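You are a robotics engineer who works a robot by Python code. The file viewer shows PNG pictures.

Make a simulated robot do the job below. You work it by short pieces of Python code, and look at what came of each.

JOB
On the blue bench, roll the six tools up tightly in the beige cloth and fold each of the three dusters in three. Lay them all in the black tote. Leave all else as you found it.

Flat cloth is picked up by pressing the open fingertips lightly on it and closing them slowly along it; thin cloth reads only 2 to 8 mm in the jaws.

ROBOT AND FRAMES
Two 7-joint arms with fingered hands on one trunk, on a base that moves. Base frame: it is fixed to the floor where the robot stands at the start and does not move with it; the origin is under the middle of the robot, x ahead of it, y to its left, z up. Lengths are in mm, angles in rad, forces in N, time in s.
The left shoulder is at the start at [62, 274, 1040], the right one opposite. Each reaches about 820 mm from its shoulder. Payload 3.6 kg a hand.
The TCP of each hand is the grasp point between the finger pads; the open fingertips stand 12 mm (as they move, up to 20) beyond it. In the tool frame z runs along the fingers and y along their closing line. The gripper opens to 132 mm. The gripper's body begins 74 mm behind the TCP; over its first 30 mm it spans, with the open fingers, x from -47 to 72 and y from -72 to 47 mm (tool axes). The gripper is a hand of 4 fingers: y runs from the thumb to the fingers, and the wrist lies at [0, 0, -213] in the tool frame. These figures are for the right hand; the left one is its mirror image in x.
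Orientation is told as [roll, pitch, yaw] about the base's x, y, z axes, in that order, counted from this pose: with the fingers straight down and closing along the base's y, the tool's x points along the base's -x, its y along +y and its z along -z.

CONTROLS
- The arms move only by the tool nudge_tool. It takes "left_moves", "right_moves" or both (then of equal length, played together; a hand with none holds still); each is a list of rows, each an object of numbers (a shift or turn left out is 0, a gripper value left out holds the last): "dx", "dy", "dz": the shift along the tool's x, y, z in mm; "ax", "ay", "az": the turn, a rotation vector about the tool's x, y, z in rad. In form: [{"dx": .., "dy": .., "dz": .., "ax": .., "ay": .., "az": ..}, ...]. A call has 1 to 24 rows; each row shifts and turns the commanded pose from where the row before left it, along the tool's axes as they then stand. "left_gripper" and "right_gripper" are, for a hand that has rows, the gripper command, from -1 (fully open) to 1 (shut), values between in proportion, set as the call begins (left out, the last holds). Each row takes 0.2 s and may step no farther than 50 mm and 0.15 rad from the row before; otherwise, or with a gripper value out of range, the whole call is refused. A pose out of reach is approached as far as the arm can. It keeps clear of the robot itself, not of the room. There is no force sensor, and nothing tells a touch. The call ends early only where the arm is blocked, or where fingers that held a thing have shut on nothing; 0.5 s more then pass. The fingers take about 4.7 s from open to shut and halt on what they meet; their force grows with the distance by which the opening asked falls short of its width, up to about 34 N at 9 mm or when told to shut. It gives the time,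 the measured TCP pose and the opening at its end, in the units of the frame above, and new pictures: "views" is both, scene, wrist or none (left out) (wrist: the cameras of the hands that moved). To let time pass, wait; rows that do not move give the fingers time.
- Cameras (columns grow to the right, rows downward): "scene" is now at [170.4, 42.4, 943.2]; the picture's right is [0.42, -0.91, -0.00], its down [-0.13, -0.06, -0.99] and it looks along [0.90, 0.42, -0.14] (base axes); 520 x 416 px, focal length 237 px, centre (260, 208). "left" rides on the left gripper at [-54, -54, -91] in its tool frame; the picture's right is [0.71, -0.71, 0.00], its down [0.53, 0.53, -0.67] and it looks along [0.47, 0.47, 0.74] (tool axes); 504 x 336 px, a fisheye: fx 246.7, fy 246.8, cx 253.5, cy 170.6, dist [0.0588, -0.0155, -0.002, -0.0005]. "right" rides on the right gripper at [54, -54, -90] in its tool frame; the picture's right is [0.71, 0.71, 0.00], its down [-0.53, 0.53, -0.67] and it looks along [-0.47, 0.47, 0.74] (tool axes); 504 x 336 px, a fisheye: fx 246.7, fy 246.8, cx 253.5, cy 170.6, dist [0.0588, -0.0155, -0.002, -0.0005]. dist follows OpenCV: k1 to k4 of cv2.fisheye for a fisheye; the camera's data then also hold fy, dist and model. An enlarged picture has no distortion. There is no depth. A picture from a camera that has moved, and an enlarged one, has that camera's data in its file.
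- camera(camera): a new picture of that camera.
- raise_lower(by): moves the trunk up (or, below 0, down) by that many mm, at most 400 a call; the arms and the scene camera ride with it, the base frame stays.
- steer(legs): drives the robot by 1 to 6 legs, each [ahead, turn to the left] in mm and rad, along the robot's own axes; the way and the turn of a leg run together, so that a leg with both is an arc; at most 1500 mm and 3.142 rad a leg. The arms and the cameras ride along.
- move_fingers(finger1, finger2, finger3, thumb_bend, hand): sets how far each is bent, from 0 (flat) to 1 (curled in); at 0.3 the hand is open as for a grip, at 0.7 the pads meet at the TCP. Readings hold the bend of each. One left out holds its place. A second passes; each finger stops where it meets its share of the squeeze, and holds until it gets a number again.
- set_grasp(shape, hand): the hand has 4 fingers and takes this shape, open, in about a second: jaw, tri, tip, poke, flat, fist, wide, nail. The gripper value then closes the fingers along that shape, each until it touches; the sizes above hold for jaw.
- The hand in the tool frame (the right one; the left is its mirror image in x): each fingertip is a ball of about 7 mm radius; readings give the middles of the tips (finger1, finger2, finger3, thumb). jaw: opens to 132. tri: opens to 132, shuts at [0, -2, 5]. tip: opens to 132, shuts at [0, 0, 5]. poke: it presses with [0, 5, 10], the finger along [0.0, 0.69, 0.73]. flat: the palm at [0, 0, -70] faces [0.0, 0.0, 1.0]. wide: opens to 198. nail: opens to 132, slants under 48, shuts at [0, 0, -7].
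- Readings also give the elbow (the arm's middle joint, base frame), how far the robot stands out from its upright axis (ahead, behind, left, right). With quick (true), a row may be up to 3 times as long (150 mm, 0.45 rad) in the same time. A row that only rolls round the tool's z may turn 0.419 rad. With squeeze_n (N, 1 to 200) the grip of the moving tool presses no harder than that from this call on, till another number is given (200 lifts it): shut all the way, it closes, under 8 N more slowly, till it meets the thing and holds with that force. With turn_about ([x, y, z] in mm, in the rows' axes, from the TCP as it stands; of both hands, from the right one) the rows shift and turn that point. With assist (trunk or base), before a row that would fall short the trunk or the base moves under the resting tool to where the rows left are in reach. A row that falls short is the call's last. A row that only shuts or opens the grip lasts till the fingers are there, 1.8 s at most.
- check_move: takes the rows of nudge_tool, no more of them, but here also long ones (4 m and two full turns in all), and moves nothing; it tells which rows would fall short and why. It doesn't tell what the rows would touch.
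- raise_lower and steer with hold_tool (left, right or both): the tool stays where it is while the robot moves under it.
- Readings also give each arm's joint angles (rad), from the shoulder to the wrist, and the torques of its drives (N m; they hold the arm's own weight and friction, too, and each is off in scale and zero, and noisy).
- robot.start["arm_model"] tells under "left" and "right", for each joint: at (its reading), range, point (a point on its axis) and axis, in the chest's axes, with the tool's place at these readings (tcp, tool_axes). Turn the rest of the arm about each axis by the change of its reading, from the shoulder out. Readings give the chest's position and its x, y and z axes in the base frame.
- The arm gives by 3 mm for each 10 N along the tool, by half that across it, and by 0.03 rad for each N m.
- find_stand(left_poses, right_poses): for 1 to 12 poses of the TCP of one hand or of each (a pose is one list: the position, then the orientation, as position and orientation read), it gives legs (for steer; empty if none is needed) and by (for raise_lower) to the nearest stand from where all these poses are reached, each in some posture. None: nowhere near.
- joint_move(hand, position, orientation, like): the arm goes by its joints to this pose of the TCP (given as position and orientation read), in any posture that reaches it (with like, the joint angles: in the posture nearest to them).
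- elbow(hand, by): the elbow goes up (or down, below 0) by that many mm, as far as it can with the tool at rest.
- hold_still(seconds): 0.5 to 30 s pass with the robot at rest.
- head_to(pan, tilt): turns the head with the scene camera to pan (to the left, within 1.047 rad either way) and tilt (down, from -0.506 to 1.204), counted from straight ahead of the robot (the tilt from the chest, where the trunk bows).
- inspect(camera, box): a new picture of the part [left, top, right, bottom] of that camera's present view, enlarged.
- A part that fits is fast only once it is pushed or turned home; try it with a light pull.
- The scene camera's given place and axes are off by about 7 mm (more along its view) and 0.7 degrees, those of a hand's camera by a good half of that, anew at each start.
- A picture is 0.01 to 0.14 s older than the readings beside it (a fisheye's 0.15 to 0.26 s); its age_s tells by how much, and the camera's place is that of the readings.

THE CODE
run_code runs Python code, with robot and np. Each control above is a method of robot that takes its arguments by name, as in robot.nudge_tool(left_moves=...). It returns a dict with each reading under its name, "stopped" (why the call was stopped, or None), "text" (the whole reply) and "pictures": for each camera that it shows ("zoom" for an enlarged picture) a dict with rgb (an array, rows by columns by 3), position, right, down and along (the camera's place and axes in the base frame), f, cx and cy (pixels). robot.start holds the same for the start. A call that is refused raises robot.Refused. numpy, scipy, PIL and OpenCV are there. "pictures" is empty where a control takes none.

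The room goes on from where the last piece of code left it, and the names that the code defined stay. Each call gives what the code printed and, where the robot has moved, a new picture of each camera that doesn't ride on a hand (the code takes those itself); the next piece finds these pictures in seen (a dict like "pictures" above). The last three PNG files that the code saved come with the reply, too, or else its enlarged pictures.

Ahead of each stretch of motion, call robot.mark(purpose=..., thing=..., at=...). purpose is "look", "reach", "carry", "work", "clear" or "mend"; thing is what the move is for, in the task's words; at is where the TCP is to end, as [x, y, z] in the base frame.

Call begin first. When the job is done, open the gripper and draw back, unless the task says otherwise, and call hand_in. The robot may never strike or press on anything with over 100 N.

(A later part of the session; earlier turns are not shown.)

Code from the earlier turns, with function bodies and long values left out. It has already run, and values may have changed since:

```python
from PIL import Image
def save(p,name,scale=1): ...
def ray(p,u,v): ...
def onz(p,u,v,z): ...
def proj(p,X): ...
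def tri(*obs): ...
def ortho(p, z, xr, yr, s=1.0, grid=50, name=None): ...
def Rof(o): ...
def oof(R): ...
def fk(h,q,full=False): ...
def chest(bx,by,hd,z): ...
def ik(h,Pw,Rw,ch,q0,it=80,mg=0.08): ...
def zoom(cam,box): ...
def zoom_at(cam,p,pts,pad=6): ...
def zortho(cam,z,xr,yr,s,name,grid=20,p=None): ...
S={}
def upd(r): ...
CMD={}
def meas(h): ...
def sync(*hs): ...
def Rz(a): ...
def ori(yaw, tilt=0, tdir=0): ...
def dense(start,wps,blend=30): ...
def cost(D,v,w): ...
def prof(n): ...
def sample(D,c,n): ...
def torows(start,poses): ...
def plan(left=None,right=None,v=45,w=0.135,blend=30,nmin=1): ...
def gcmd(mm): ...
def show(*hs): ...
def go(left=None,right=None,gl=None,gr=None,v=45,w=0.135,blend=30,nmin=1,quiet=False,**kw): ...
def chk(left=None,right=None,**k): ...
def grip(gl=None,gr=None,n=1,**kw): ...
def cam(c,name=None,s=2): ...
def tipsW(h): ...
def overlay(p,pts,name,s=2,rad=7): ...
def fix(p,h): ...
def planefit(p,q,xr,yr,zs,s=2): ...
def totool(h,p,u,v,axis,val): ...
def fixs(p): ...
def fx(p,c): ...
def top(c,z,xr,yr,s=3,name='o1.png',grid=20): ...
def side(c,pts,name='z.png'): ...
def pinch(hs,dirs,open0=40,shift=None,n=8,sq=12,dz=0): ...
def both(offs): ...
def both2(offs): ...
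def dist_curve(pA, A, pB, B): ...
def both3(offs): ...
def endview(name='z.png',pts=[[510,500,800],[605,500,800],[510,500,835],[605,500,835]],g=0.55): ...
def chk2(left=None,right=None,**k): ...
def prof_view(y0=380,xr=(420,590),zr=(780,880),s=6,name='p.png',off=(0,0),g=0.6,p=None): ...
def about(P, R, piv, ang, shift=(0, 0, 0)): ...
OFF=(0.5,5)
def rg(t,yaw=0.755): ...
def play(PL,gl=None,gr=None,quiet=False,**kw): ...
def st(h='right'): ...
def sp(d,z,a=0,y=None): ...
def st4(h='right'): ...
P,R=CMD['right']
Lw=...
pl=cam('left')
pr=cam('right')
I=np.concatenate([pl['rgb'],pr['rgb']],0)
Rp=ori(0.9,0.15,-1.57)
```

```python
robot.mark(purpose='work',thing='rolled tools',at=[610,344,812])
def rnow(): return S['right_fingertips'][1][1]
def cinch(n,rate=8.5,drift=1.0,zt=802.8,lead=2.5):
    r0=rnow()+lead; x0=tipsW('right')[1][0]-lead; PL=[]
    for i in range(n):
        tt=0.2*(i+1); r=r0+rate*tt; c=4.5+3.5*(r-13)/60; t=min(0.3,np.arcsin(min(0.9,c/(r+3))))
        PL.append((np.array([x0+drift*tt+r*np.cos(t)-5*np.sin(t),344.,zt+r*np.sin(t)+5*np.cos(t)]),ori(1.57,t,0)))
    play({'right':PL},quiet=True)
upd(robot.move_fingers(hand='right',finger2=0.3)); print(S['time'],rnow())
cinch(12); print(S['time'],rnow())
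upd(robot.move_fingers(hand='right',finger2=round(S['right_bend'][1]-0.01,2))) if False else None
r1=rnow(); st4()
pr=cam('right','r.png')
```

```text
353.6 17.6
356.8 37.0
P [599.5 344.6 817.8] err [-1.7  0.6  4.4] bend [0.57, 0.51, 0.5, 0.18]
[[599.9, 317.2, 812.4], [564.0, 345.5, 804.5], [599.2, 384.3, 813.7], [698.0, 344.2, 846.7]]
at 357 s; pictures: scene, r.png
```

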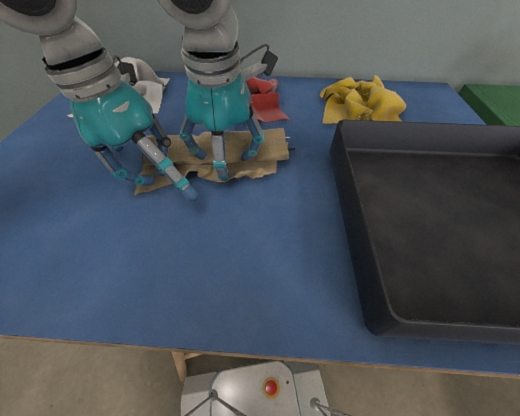

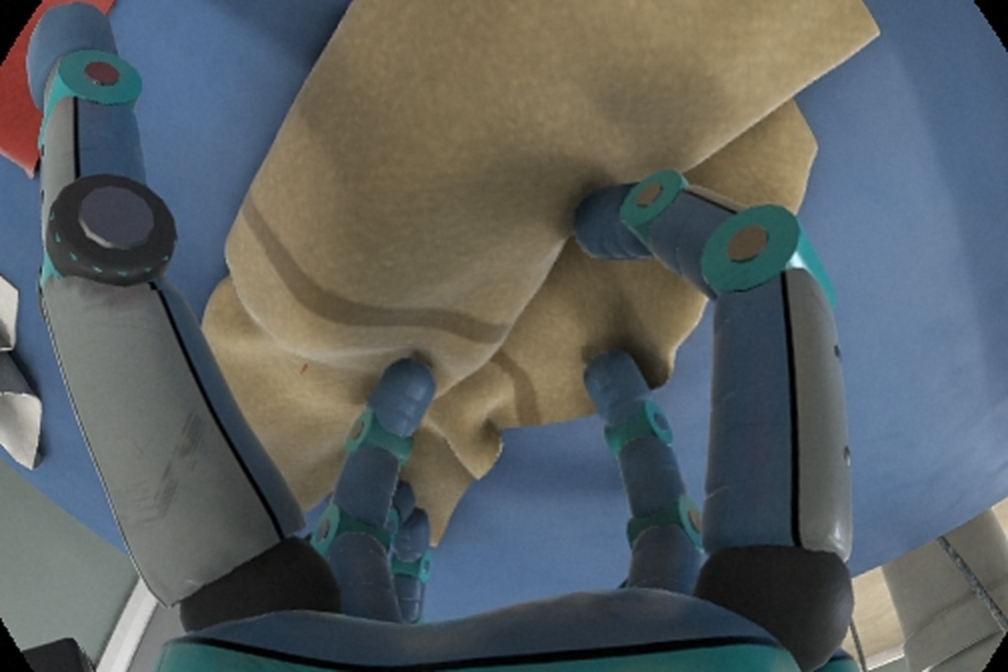

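```python
r=robot.camera(camera='right'); print({k:v for k,v in r.items() if k in('time','right_bend','right_fingertips')})
if 'right_bend' in r: upd(r)
st4()
pl=cam('left'); pr=cam('right')
I=np.concatenate([pl['rgb'],pr['rgb']],0)
Image.fromarray(I).resize((1008,1344),Image.LANCZOS).save('lr.png')
top('scene',803,(490,700),(210,540),s=3.2,name='o1.png')
```

```text
{}
P [599.5 344.6 817.8] err [-1.7  0.6  4.4] bend [0.57, 0.51, 0.5, 0.18]
[[599.9, 317.2, 812.4], [564.0, 345.5, 804.5], [599.2, 384.3, 813.7], [698.0, 344.2, 846.7]]
at 357 s; pictures: lr.png, o1.png
```

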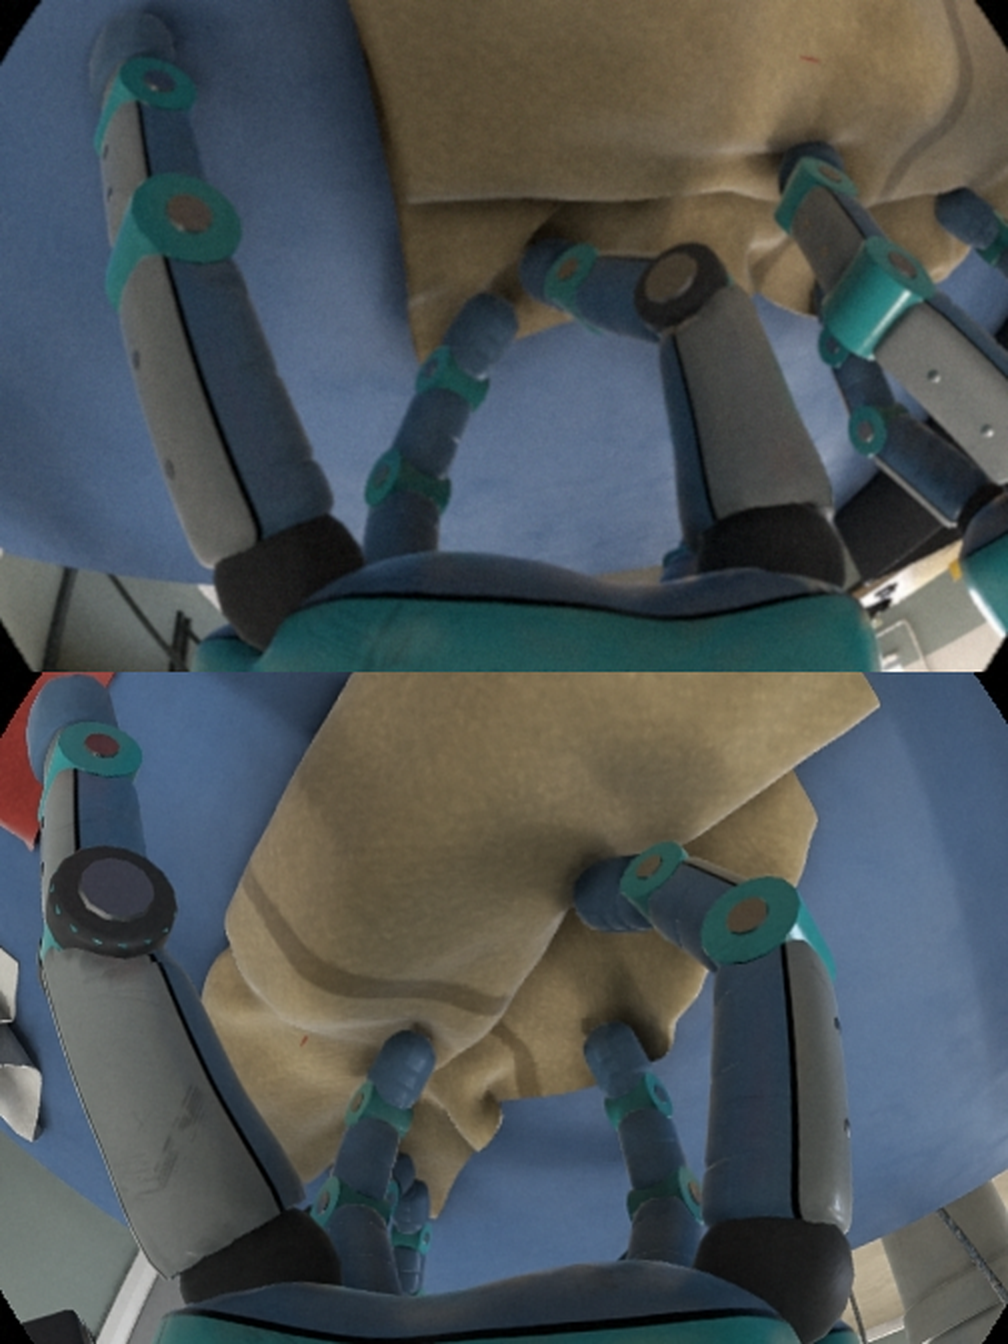

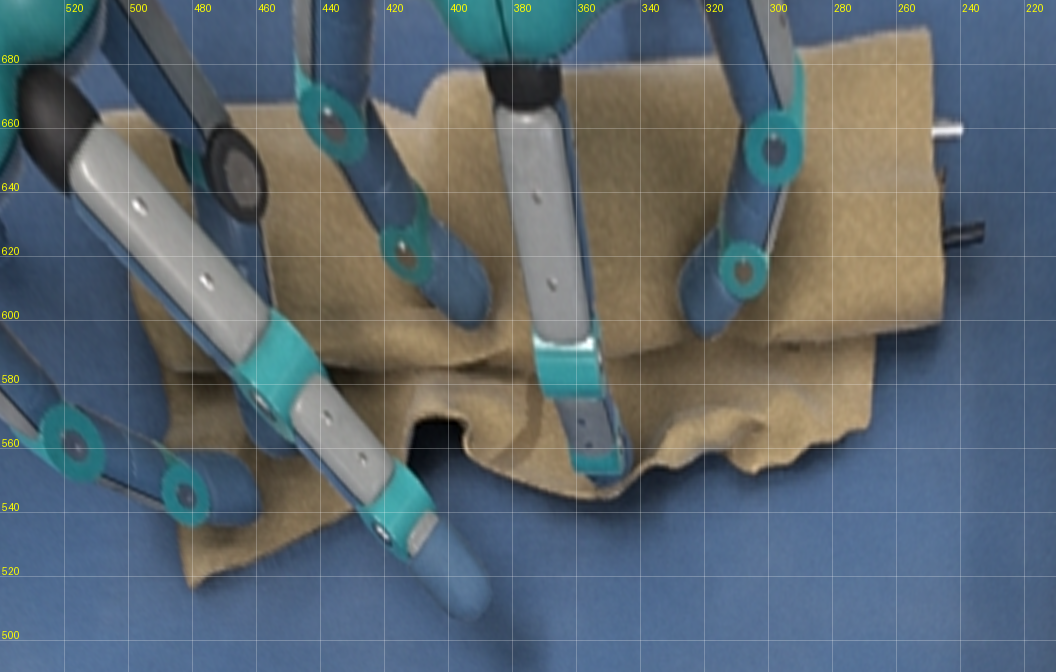

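```python
def cinch(n,rate=6.5,drift=1.0,zt=803.5,lead=1.5,c=5.0):
    r0=rnow()+lead; P,R=CMD['right']; t0=np.arcsin(R[0,2]); x0=P[0]-rnow()*np.cos(t0)+5*np.sin(t0)-lead; PL=[]
    for i in range(n):
        tt=0.2*(i+1); r=r0+rate*tt; t=min(0.3,np.arcsin(min(0.9,c/(r+3))))
        PL.append((np.array([x0+drift*tt+r*np.cos(t)-5*np.sin(t),344.,zt+r*np.sin(t)+5*np.cos(t)]),ori(1.57,t,0)))
    play({'right':PL},quiet=True)
cinch(13); print(S['time'],rnow()); st4(); st4('left')
pl=cam('left'); pr=cam('right')
I=np.concatenate([pl['rgb'],pr['rgb']],0)
Image.fromarray(I).resize((1008,1344),Image.LANCZOS).save('lr.png')
top('scene',803,(510,720),(210,540),s=3.2,name='o1.png')
```

```text
360.3 59.6
P [618.9 344.5 816.4] err [-2.2  0.5  3.2] bend [0.57, 0.38, 0.5, 0.18]
[[619.0, 317.1, 810.8], [560.1, 344.5, 804.7], [619.2, 384.0, 810.9], [718.8, 344.0, 839.8]]
P [554.4 458.4 816. ] err [ 0.4 -0.6  2.5] bend [0.04, 0.68, 0.05, 0.68]
[[614.4, 534.4, 815.1], [546.2, 463.5, 810.5], [495.7, 385.0, 836.9], [562.0, 451.7, 811.8]]
at 360 s; pictures: scene, lr.png, o1.png
```

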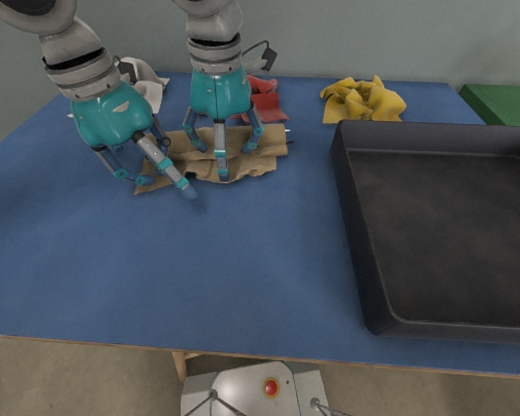

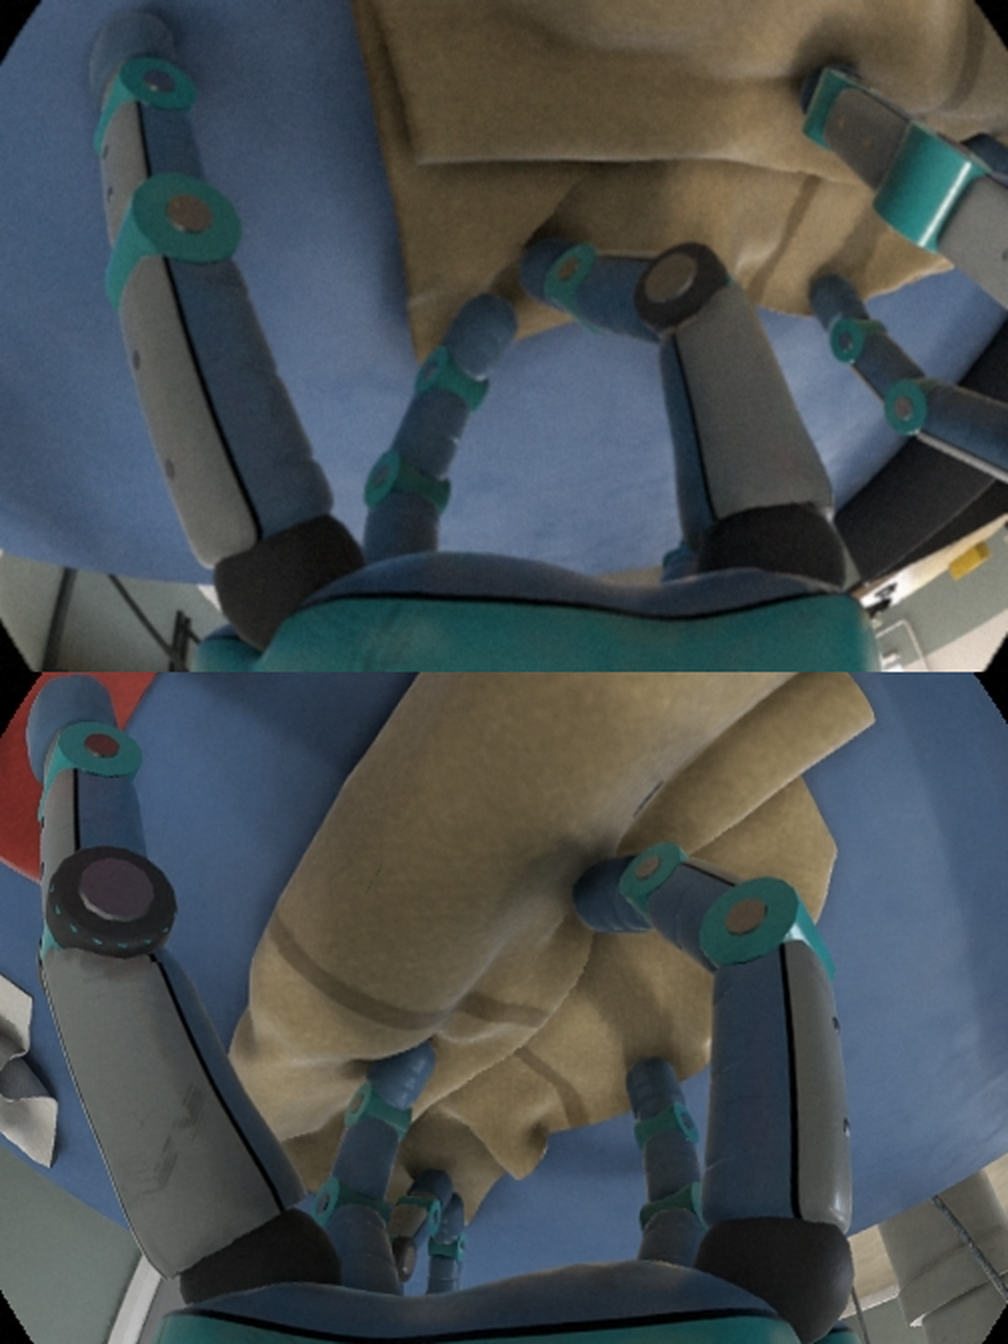

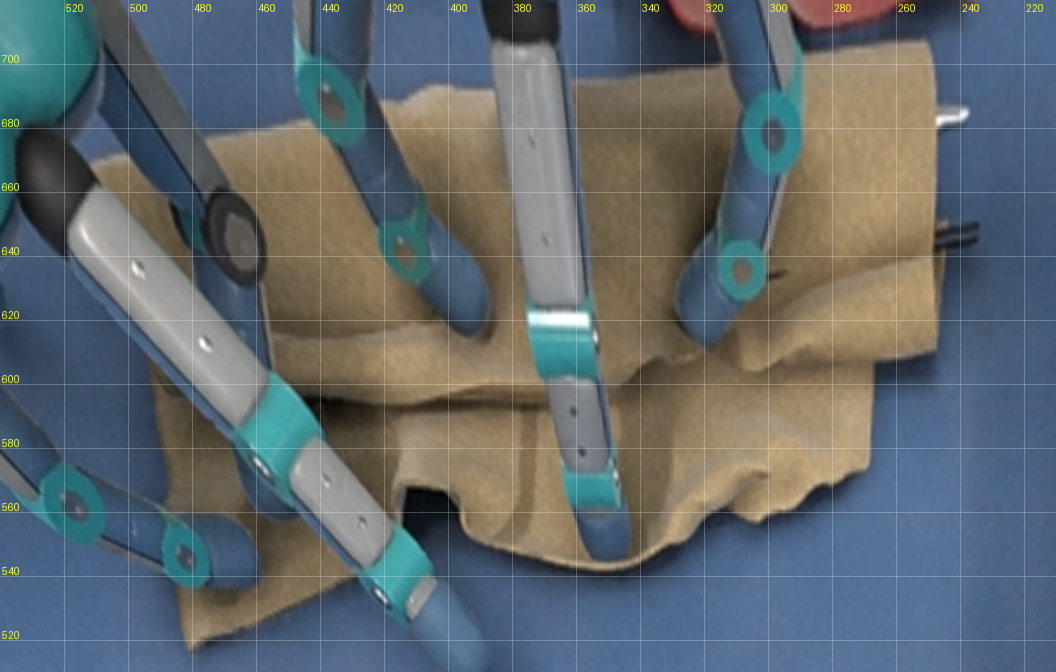

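```python
robot.mark(purpose='mend',thing='beige cloth',at=[572,288,855])
P,R=CMD['right']; PL_,RL_=CMD['left']
Rw=[(P+np.array([-8,0,14.]),R),(np.array([600,335,858.]),ori(1.3)),(np.array([572,288,858.]),ori(0.0))]
Lw=[(PL_+np.array([0,0,16.]),RL_),(np.array([545,468,852.]),ori(0.6)),(np.array([536,472,858.]),ori(0.0))]
print(chk2(Lw,Rw))
go(left=[Lw[0]],right=[Rw[0]],v=10,quiet=True)
go(left=Lw[1:],right=Rw[1:],gl=28,gr=28,v=25,blend=12,nmin=14)
print(S['right_shape'],S['right_bend'])
top('scene',803,(490,720),(210,540),s=3.2,name='o1.png')
pr=fix(cam('right'),'right'); q=fix(zoom_at('right',pr,[[x,y,800] for x in (530,640) for y in (240,360)]),'right')
a=ortho(q,800,(525,645),(235,365),7,grid=10,name='o2.png')
pl=fix(cam('left'),'left'); q2=fix(zoom_at('left',pl,[[x,y,803] for x in (505,610) for y in (400,510)]),'left')
b=ortho(q2,804,(500,620),(390,515),7,grid=10,name='o3.png')
```

```text
every row is in reach
left [535.9 471.8 858.2] err [-0.1 -0.2  0.2] ori [0.003, 0.003, 0.001] w 28.2 q [ 1.26  0.65 -1.48  1.68 -1.79  1.3  -0.42]
right [571.3 287.7 858.4] err [-0.7 -0.3  0.4] ori [0.0, 0.003, -0.003] w 28.0 q [ 1.38  0.48 -1.56  1.52  1.44 -1.24 -0.07]
tip [0.05, 0.62, 0.05, 0.61]
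at 365 s; pictures: scene, o1.png, o2.png, o3.png
```

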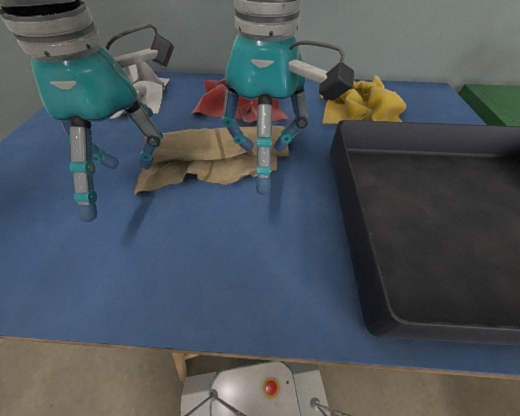

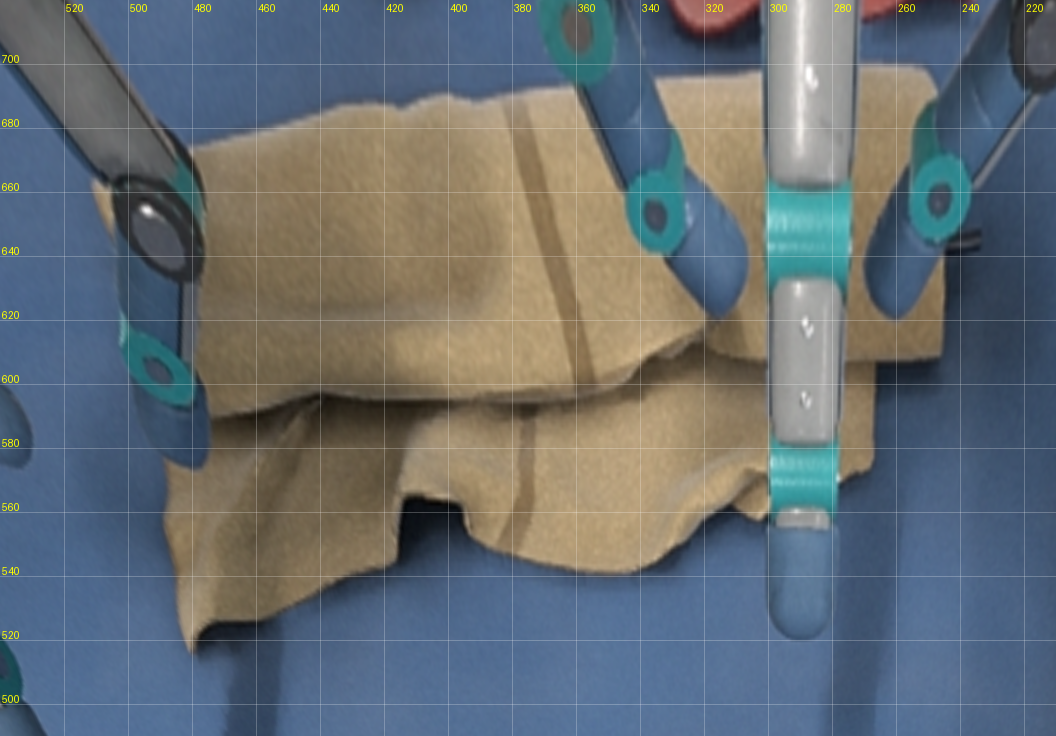

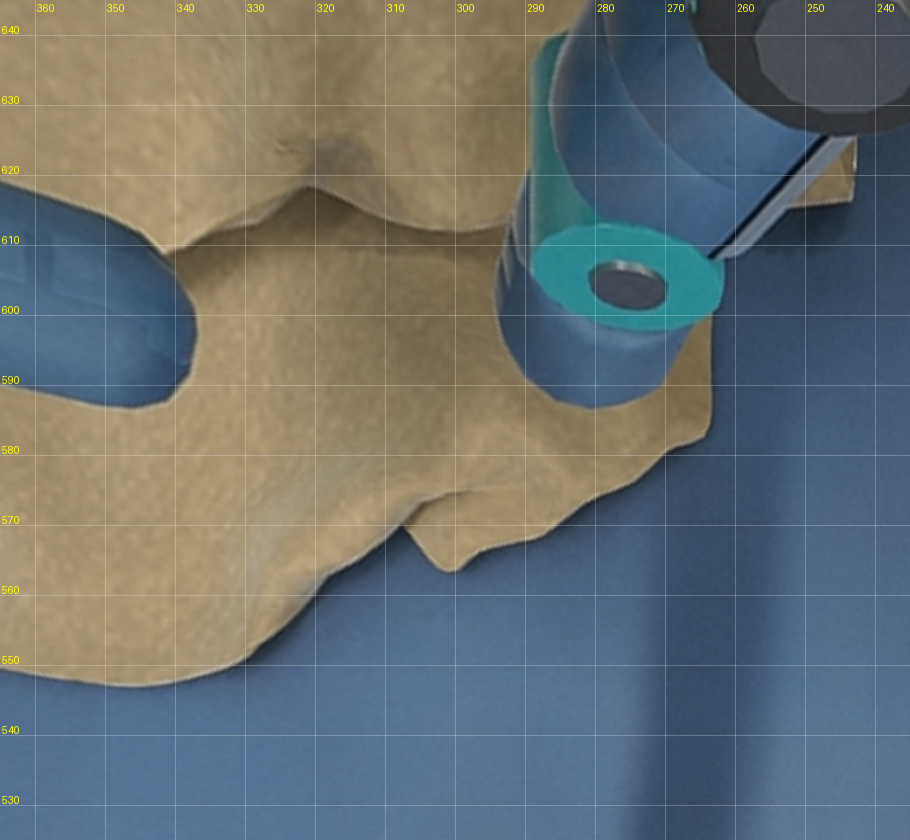

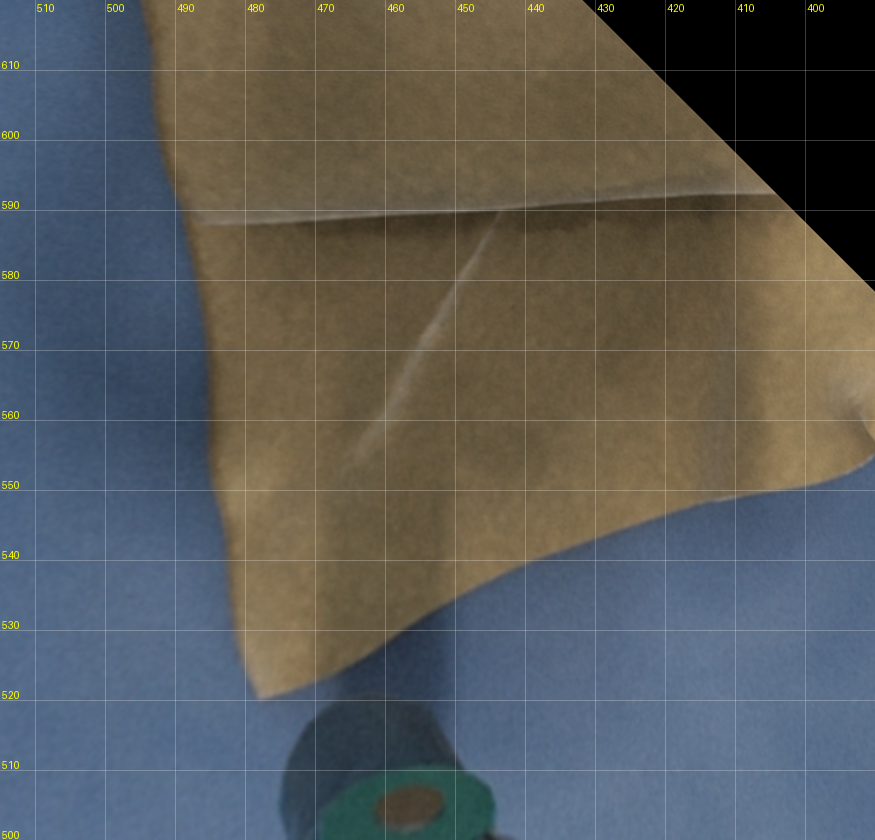

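```python
Lp=np.array([545,470,812.8]); Rp_=np.array([591,279,809.3])
print(chk2([(np.array([385,492,818.]),ori(0.45))],[(np.array([408,268,814.]),ori(-0.85))]))
robot.mark(purpose='reach',thing='beige cloth',at=Lp.tolist())
go(left=[(Lp+[0,0,18],ori(0.5)),(Lp,ori(0.5))],right=[(Rp_+[0,0,22],ori(-0.8)),(Rp_,ori(-0.8))],gl=26,gr=28,v=14,blend=8)
grip(gl=0,gr=0,n=6,squeeze_n=12)
print(S['left_bend'],S['right_bend'])
ql=side('left',[[x,y,810] for x in (515,575) for y in (440,500)],'z2.png')
qr=side('right',[[x,y,805] for x in (560,620) for y in (250,310)],'z3.png')
```

```text
every row is in reach
left [545.3 469.6 814.7] err [ 0.3 -0.4  1.9] ori [0.002, -0.002, 0.498] w 26.8 q [ 1.18  0.58 -1.47  1.56 -1.87  1.26  0.02]
right [590.5 279.  809.7] err [-0.5  0.   0.4] ori [-0.002, -0.003, -0.8] w 28.0 q [ 1.28  0.43 -1.58  1.37  1.38 -1.19  0.63]
left [545.6 469.7 818.2] err [ 0.6 -0.3  5.4] ori [0.005, -0.003, 0.497] w 0.0 q [ 1.18  0.58 -1.47  1.56 -1.86  1.27  0.02]
right [591.1 279.1 811.7] err [0.1 0.1 2.4] ori [0.004, -0.005, -0.799] w 0.0 q [ 1.29  0.43 -1.58  1.38  1.38 -1.19  0.63]
[0.26, 0.68, 0.22, 0.7] [0.27, 0.68, 0.27, 0.7]
at 371 s; pictures: scene, z2.png, z3.png
```

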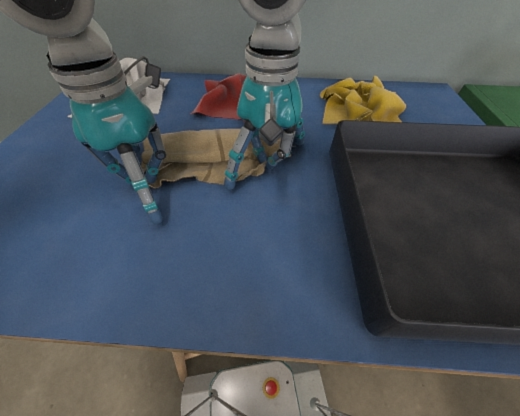

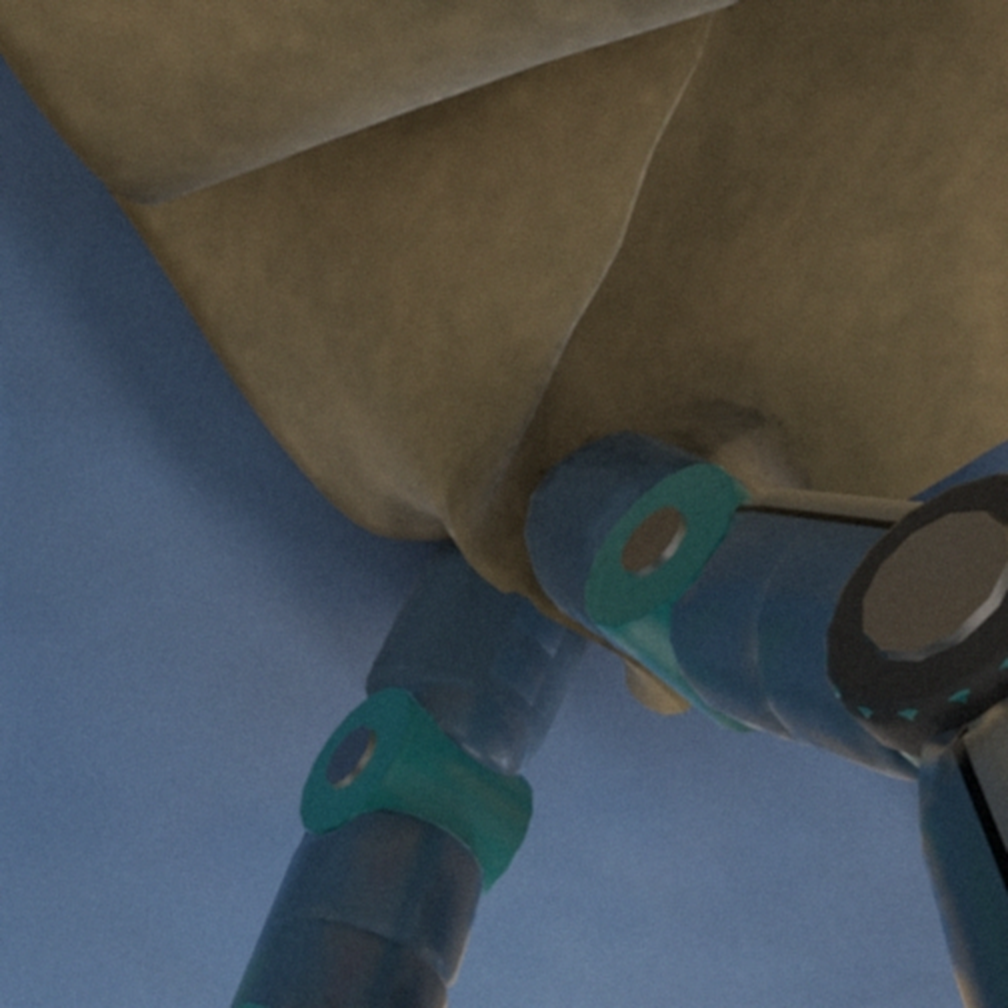

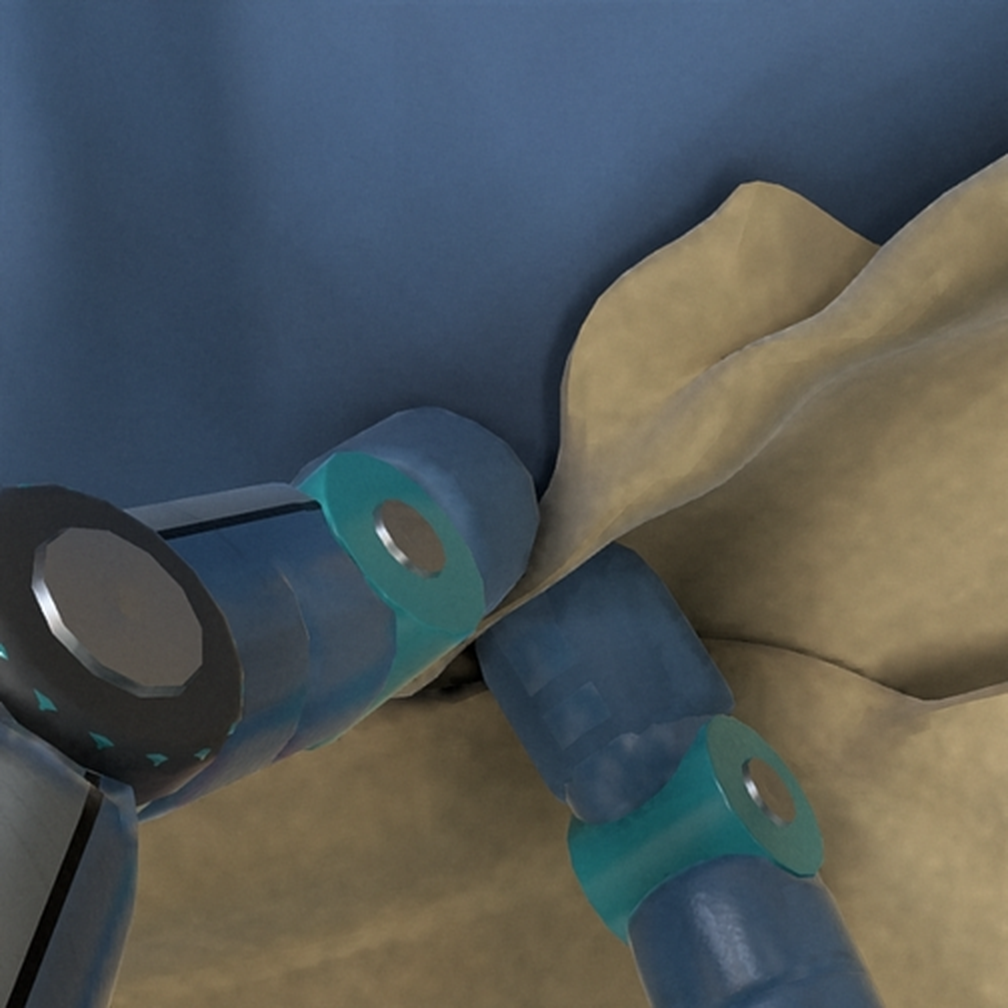

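```python
robot.mark(purpose='work',thing='beige cloth',at=[390,490,822])
Lw=[(np.array([540,473,823.]),ori(0.5)),(np.array([470,484,823.]),ori(0.42)),(np.array([390,490,822.]),ori(0.35))]
Rw=[(np.array([585,277,818.]),ori(-0.8)),(np.array([503,272,818.]),ori(-0.7)),(np.array([415,272,817.]),ori(-0.6))]
go(left=Lw,right=Rw,v=16,blend=10)
pl=cam('left'); pr=cam('right')
I=np.concatenate([pl['rgb'],pr['rgb']],0)
Image.fromarray(I).resize((1008,1344),Image.LANCZOS).save('lr.png')
top('scene',803,(340,570),(210,540),s=3.2,name='o1.png')
```

```text
left [389.4 489.4 821.8] err [-0.6 -0.6 -0.2] ori [-0.005, 0.002, 0.354] w 0.0 q [ 1.08  0.82 -1.59  2.19 -2.11  1.3   0.3 ]
right [414.6 273.1 817.6] err [-0.4  1.1  0.6] ori [0.003, 0.002, -0.602] w 0.0 q [ 1.26  0.43 -1.68  1.98  1.12 -1.27  1.07]
at 374 s; pictures: scene, lr.png, o1.png
```

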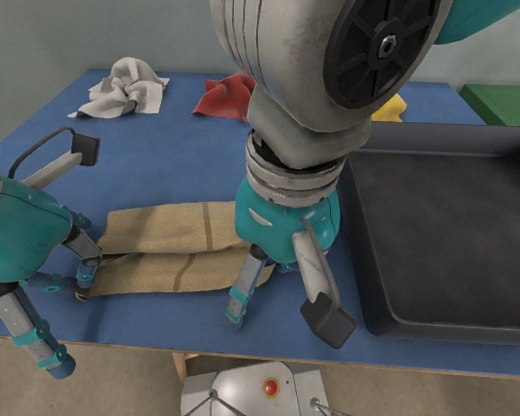

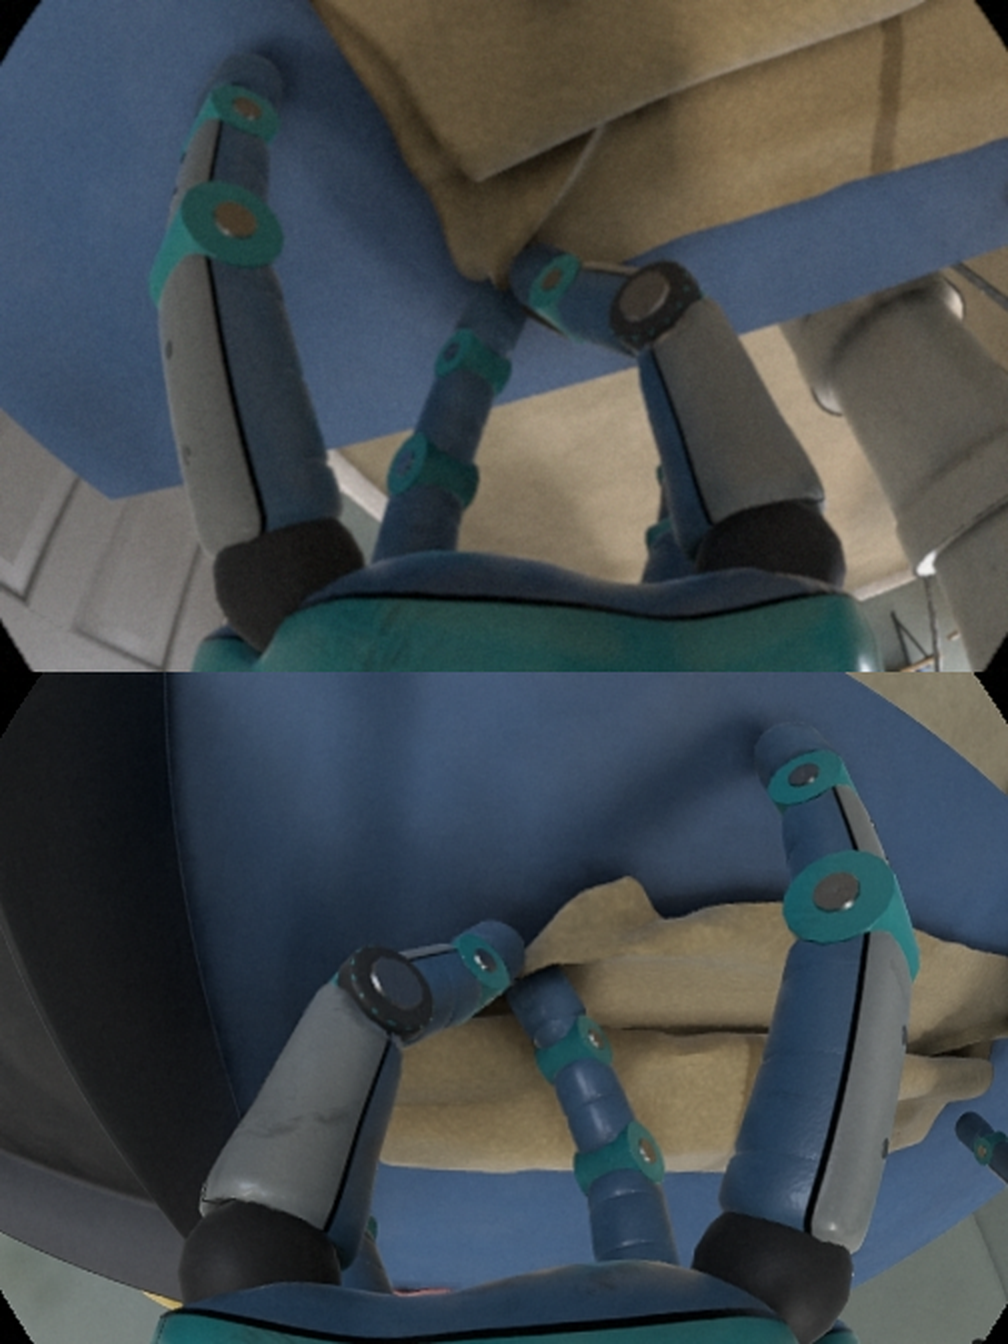

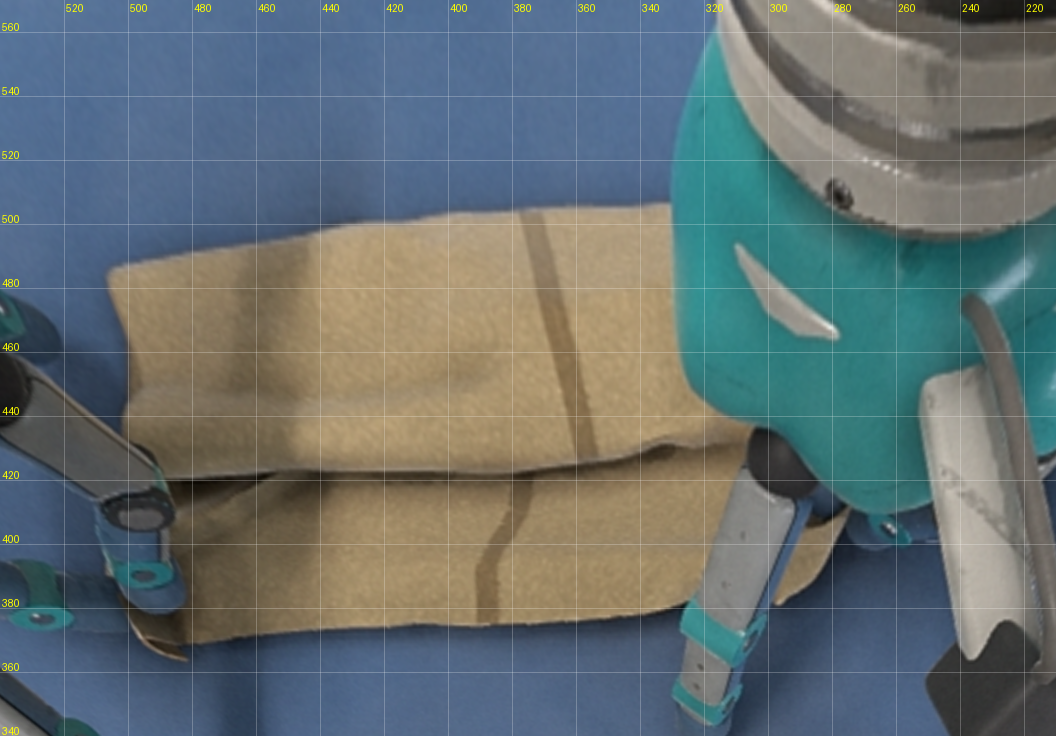

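```python
go(left=[np.array([388,490,817.])],right=[np.array([413,272,812.5])],v=5,quiet=True)
robot.mark(purpose='clear',thing='beige cloth',at=[390,490,850])
grip(gl=22,gr=22,n=1,quiet=True)
go(left=[np.array([388,491,845.])],right=[np.array([412,271,845.])],v=18,quiet=True)
robot.mark(purpose='reach',thing='beige cloth',at=[428,468,850])
Lw=[(np.array([428,470,855.]),ori(1.1))]; Rw=[(np.array([440,280,855.]),ori(-1.1))]
print(chk2(Lw,Rw))
go(left=Lw,right=Rw,gl=22,gr=22)
top('scene',803,(340,570),(210,540),s=3.2,name='o1.png')
pr=fix(cam('right'),'right'); a=ortho(pr,800,(370,530),(220,380),5,grid=10,name='o2.png')
pl=fix(cam('left'),'left'); b=ortho(pl,805,(360,520),(370,530),5,grid=10,name='o3.png')
```

```text
every row is in reach
left [427.9 470.2 854.5] err [-0.1  0.2 -0.5] ori [0.002, -0.003, 1.099] w 22.4 q [ 1.08  0.75 -1.41  2.1  -2.    1.44  0.95]
right [439.1 279.7 855.6] err [-0.9 -0.3  0.6] ori [0.0, 0.002, -1.103] w 22.6 q [ 1.27  0.47 -1.55  1.97  1.21 -1.36  1.48]
at 379 s; pictures: scene, o1.png, o2.png, o3.png
```

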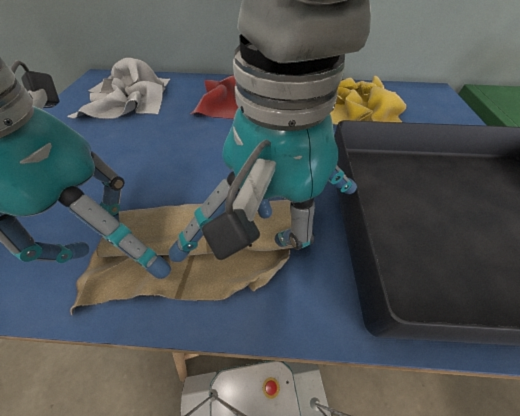

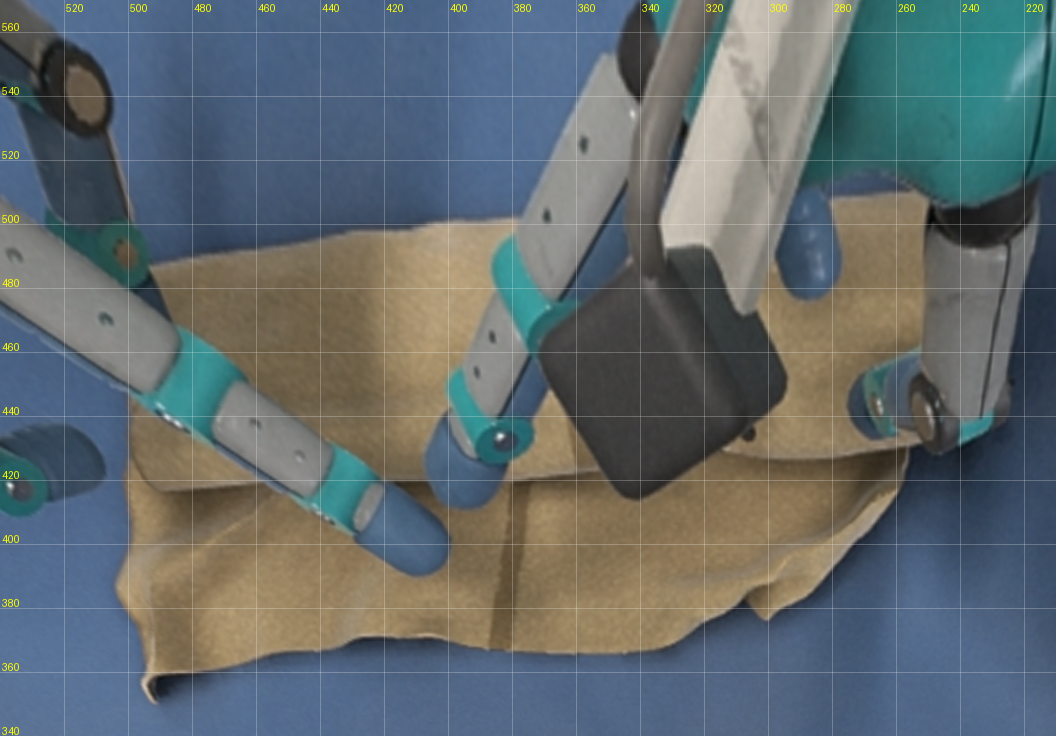

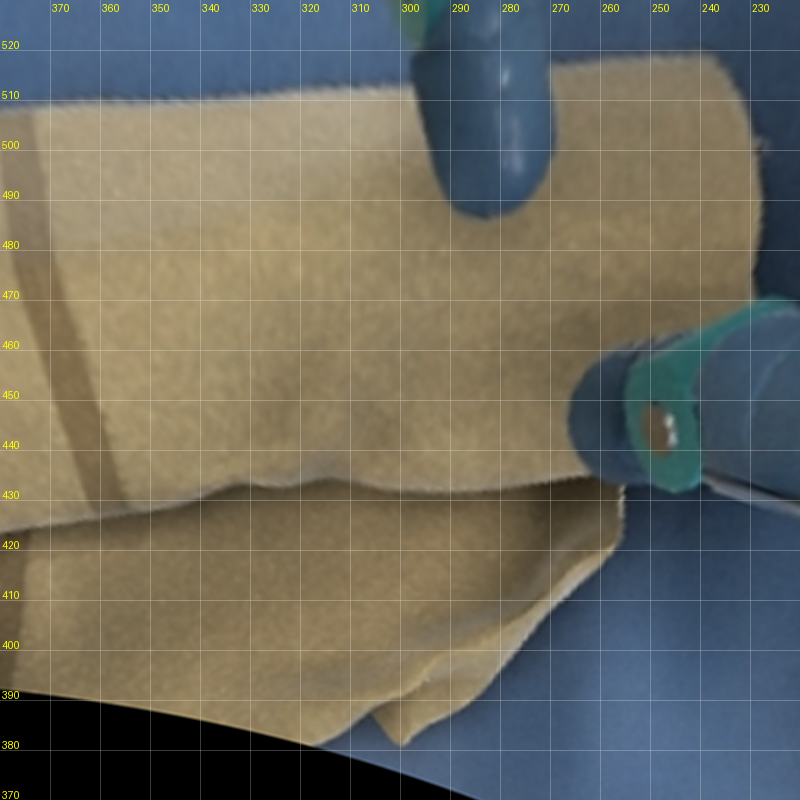

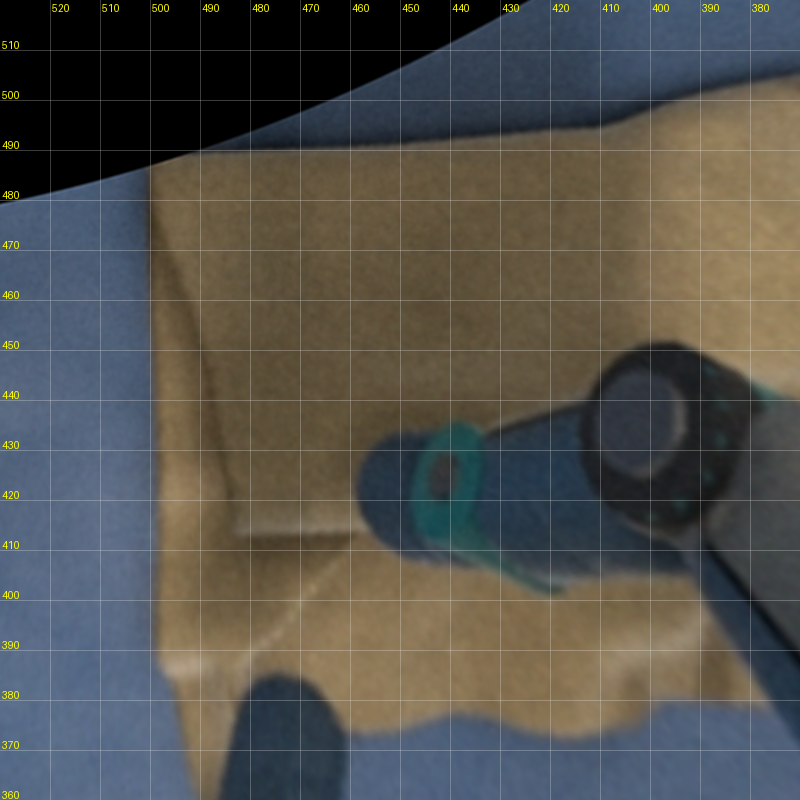

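```python
Lp=np.array([426,471,816.5]); Rp_=np.array([438,266,811.])
go(left=[(Lp+[0,0,22],ori(1.0)),(Lp,ori(1.0))],right=[(Rp_+[0,0,26],ori(-1.0)),(Rp_,ori(-1.0))],v=12,blend=8)
dl=np.array([-np.sin(1.0),np.cos(1.0),0]); dr=-np.array([np.sin(1.0),np.cos(1.0),0])
pinch(['left','right'],{'left':dl,'right':dr},shift=5,n=6,dz=1)
print(S['left_bend'],S['right_bend'])
go(left=[CMD['left'][0]+[2,0,22]],right=[CMD['right'][0]+[2,0,22]],v=8)
pl=cam('left'); pr=cam('right')
I=np.concatenate([pl['rgb'],pr['rgb']],0)
Image.fromarray(I).resize((1008,1344),Image.LANCZOS).save('lr.png')
q3=side('scene',[[x,y,812] for x in (360,510) for y in (240,520)],'z.png')
```

```text
left [426.2 470.7 815.8] err [ 0.2 -0.3 -0.7] ori [0.003, 0.0, 1.004] w 22.4 q [ 1.04  0.72 -1.48  2.03 -2.07  1.36  0.84]
right [435.9 265.7 815.9] err [-2.1 -0.3  4.9] ori [0.005, 0.002, -1.0] w 21.6 q [ 1.21  0.48 -1.62  1.94  1.12 -1.3   1.37]
left [422.4 473.9 818.3] err [0.6 0.2 0.8] ori [0.003, 0.0, 1.004] w 0.0 q [ 1.04  0.74 -1.48  2.05 -2.07  1.36  0.85]
right [433.6 263.8 814.3] err [-0.2  0.5  2.3] ori [0.002, 0.0, -1.0] w 0.0 q [ 1.2   0.48 -1.63  1.95  1.11 -1.3   1.38]
[0.11, 0.67, 0.12, 0.7] [0.1, 0.67, 0.13, 0.7]
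left [424.4 473.7 839. ] err [ 0.6 -0.  -0.5] ori [0.005, 0.0, 1.004] w 0.0 q [ 1.07  0.75 -1.45  2.09 -2.03  1.4   0.86]
right [434.8 263.2 834.2] err [-1.  -0.1  0.2] ori [-0.002, 0.0, -1.0] w 0.0 q [ 1.24  0.5  -1.61  1.99  1.16 -1.32  1.39]
at 386 s; pictures: scene, lr.png, z.png
```

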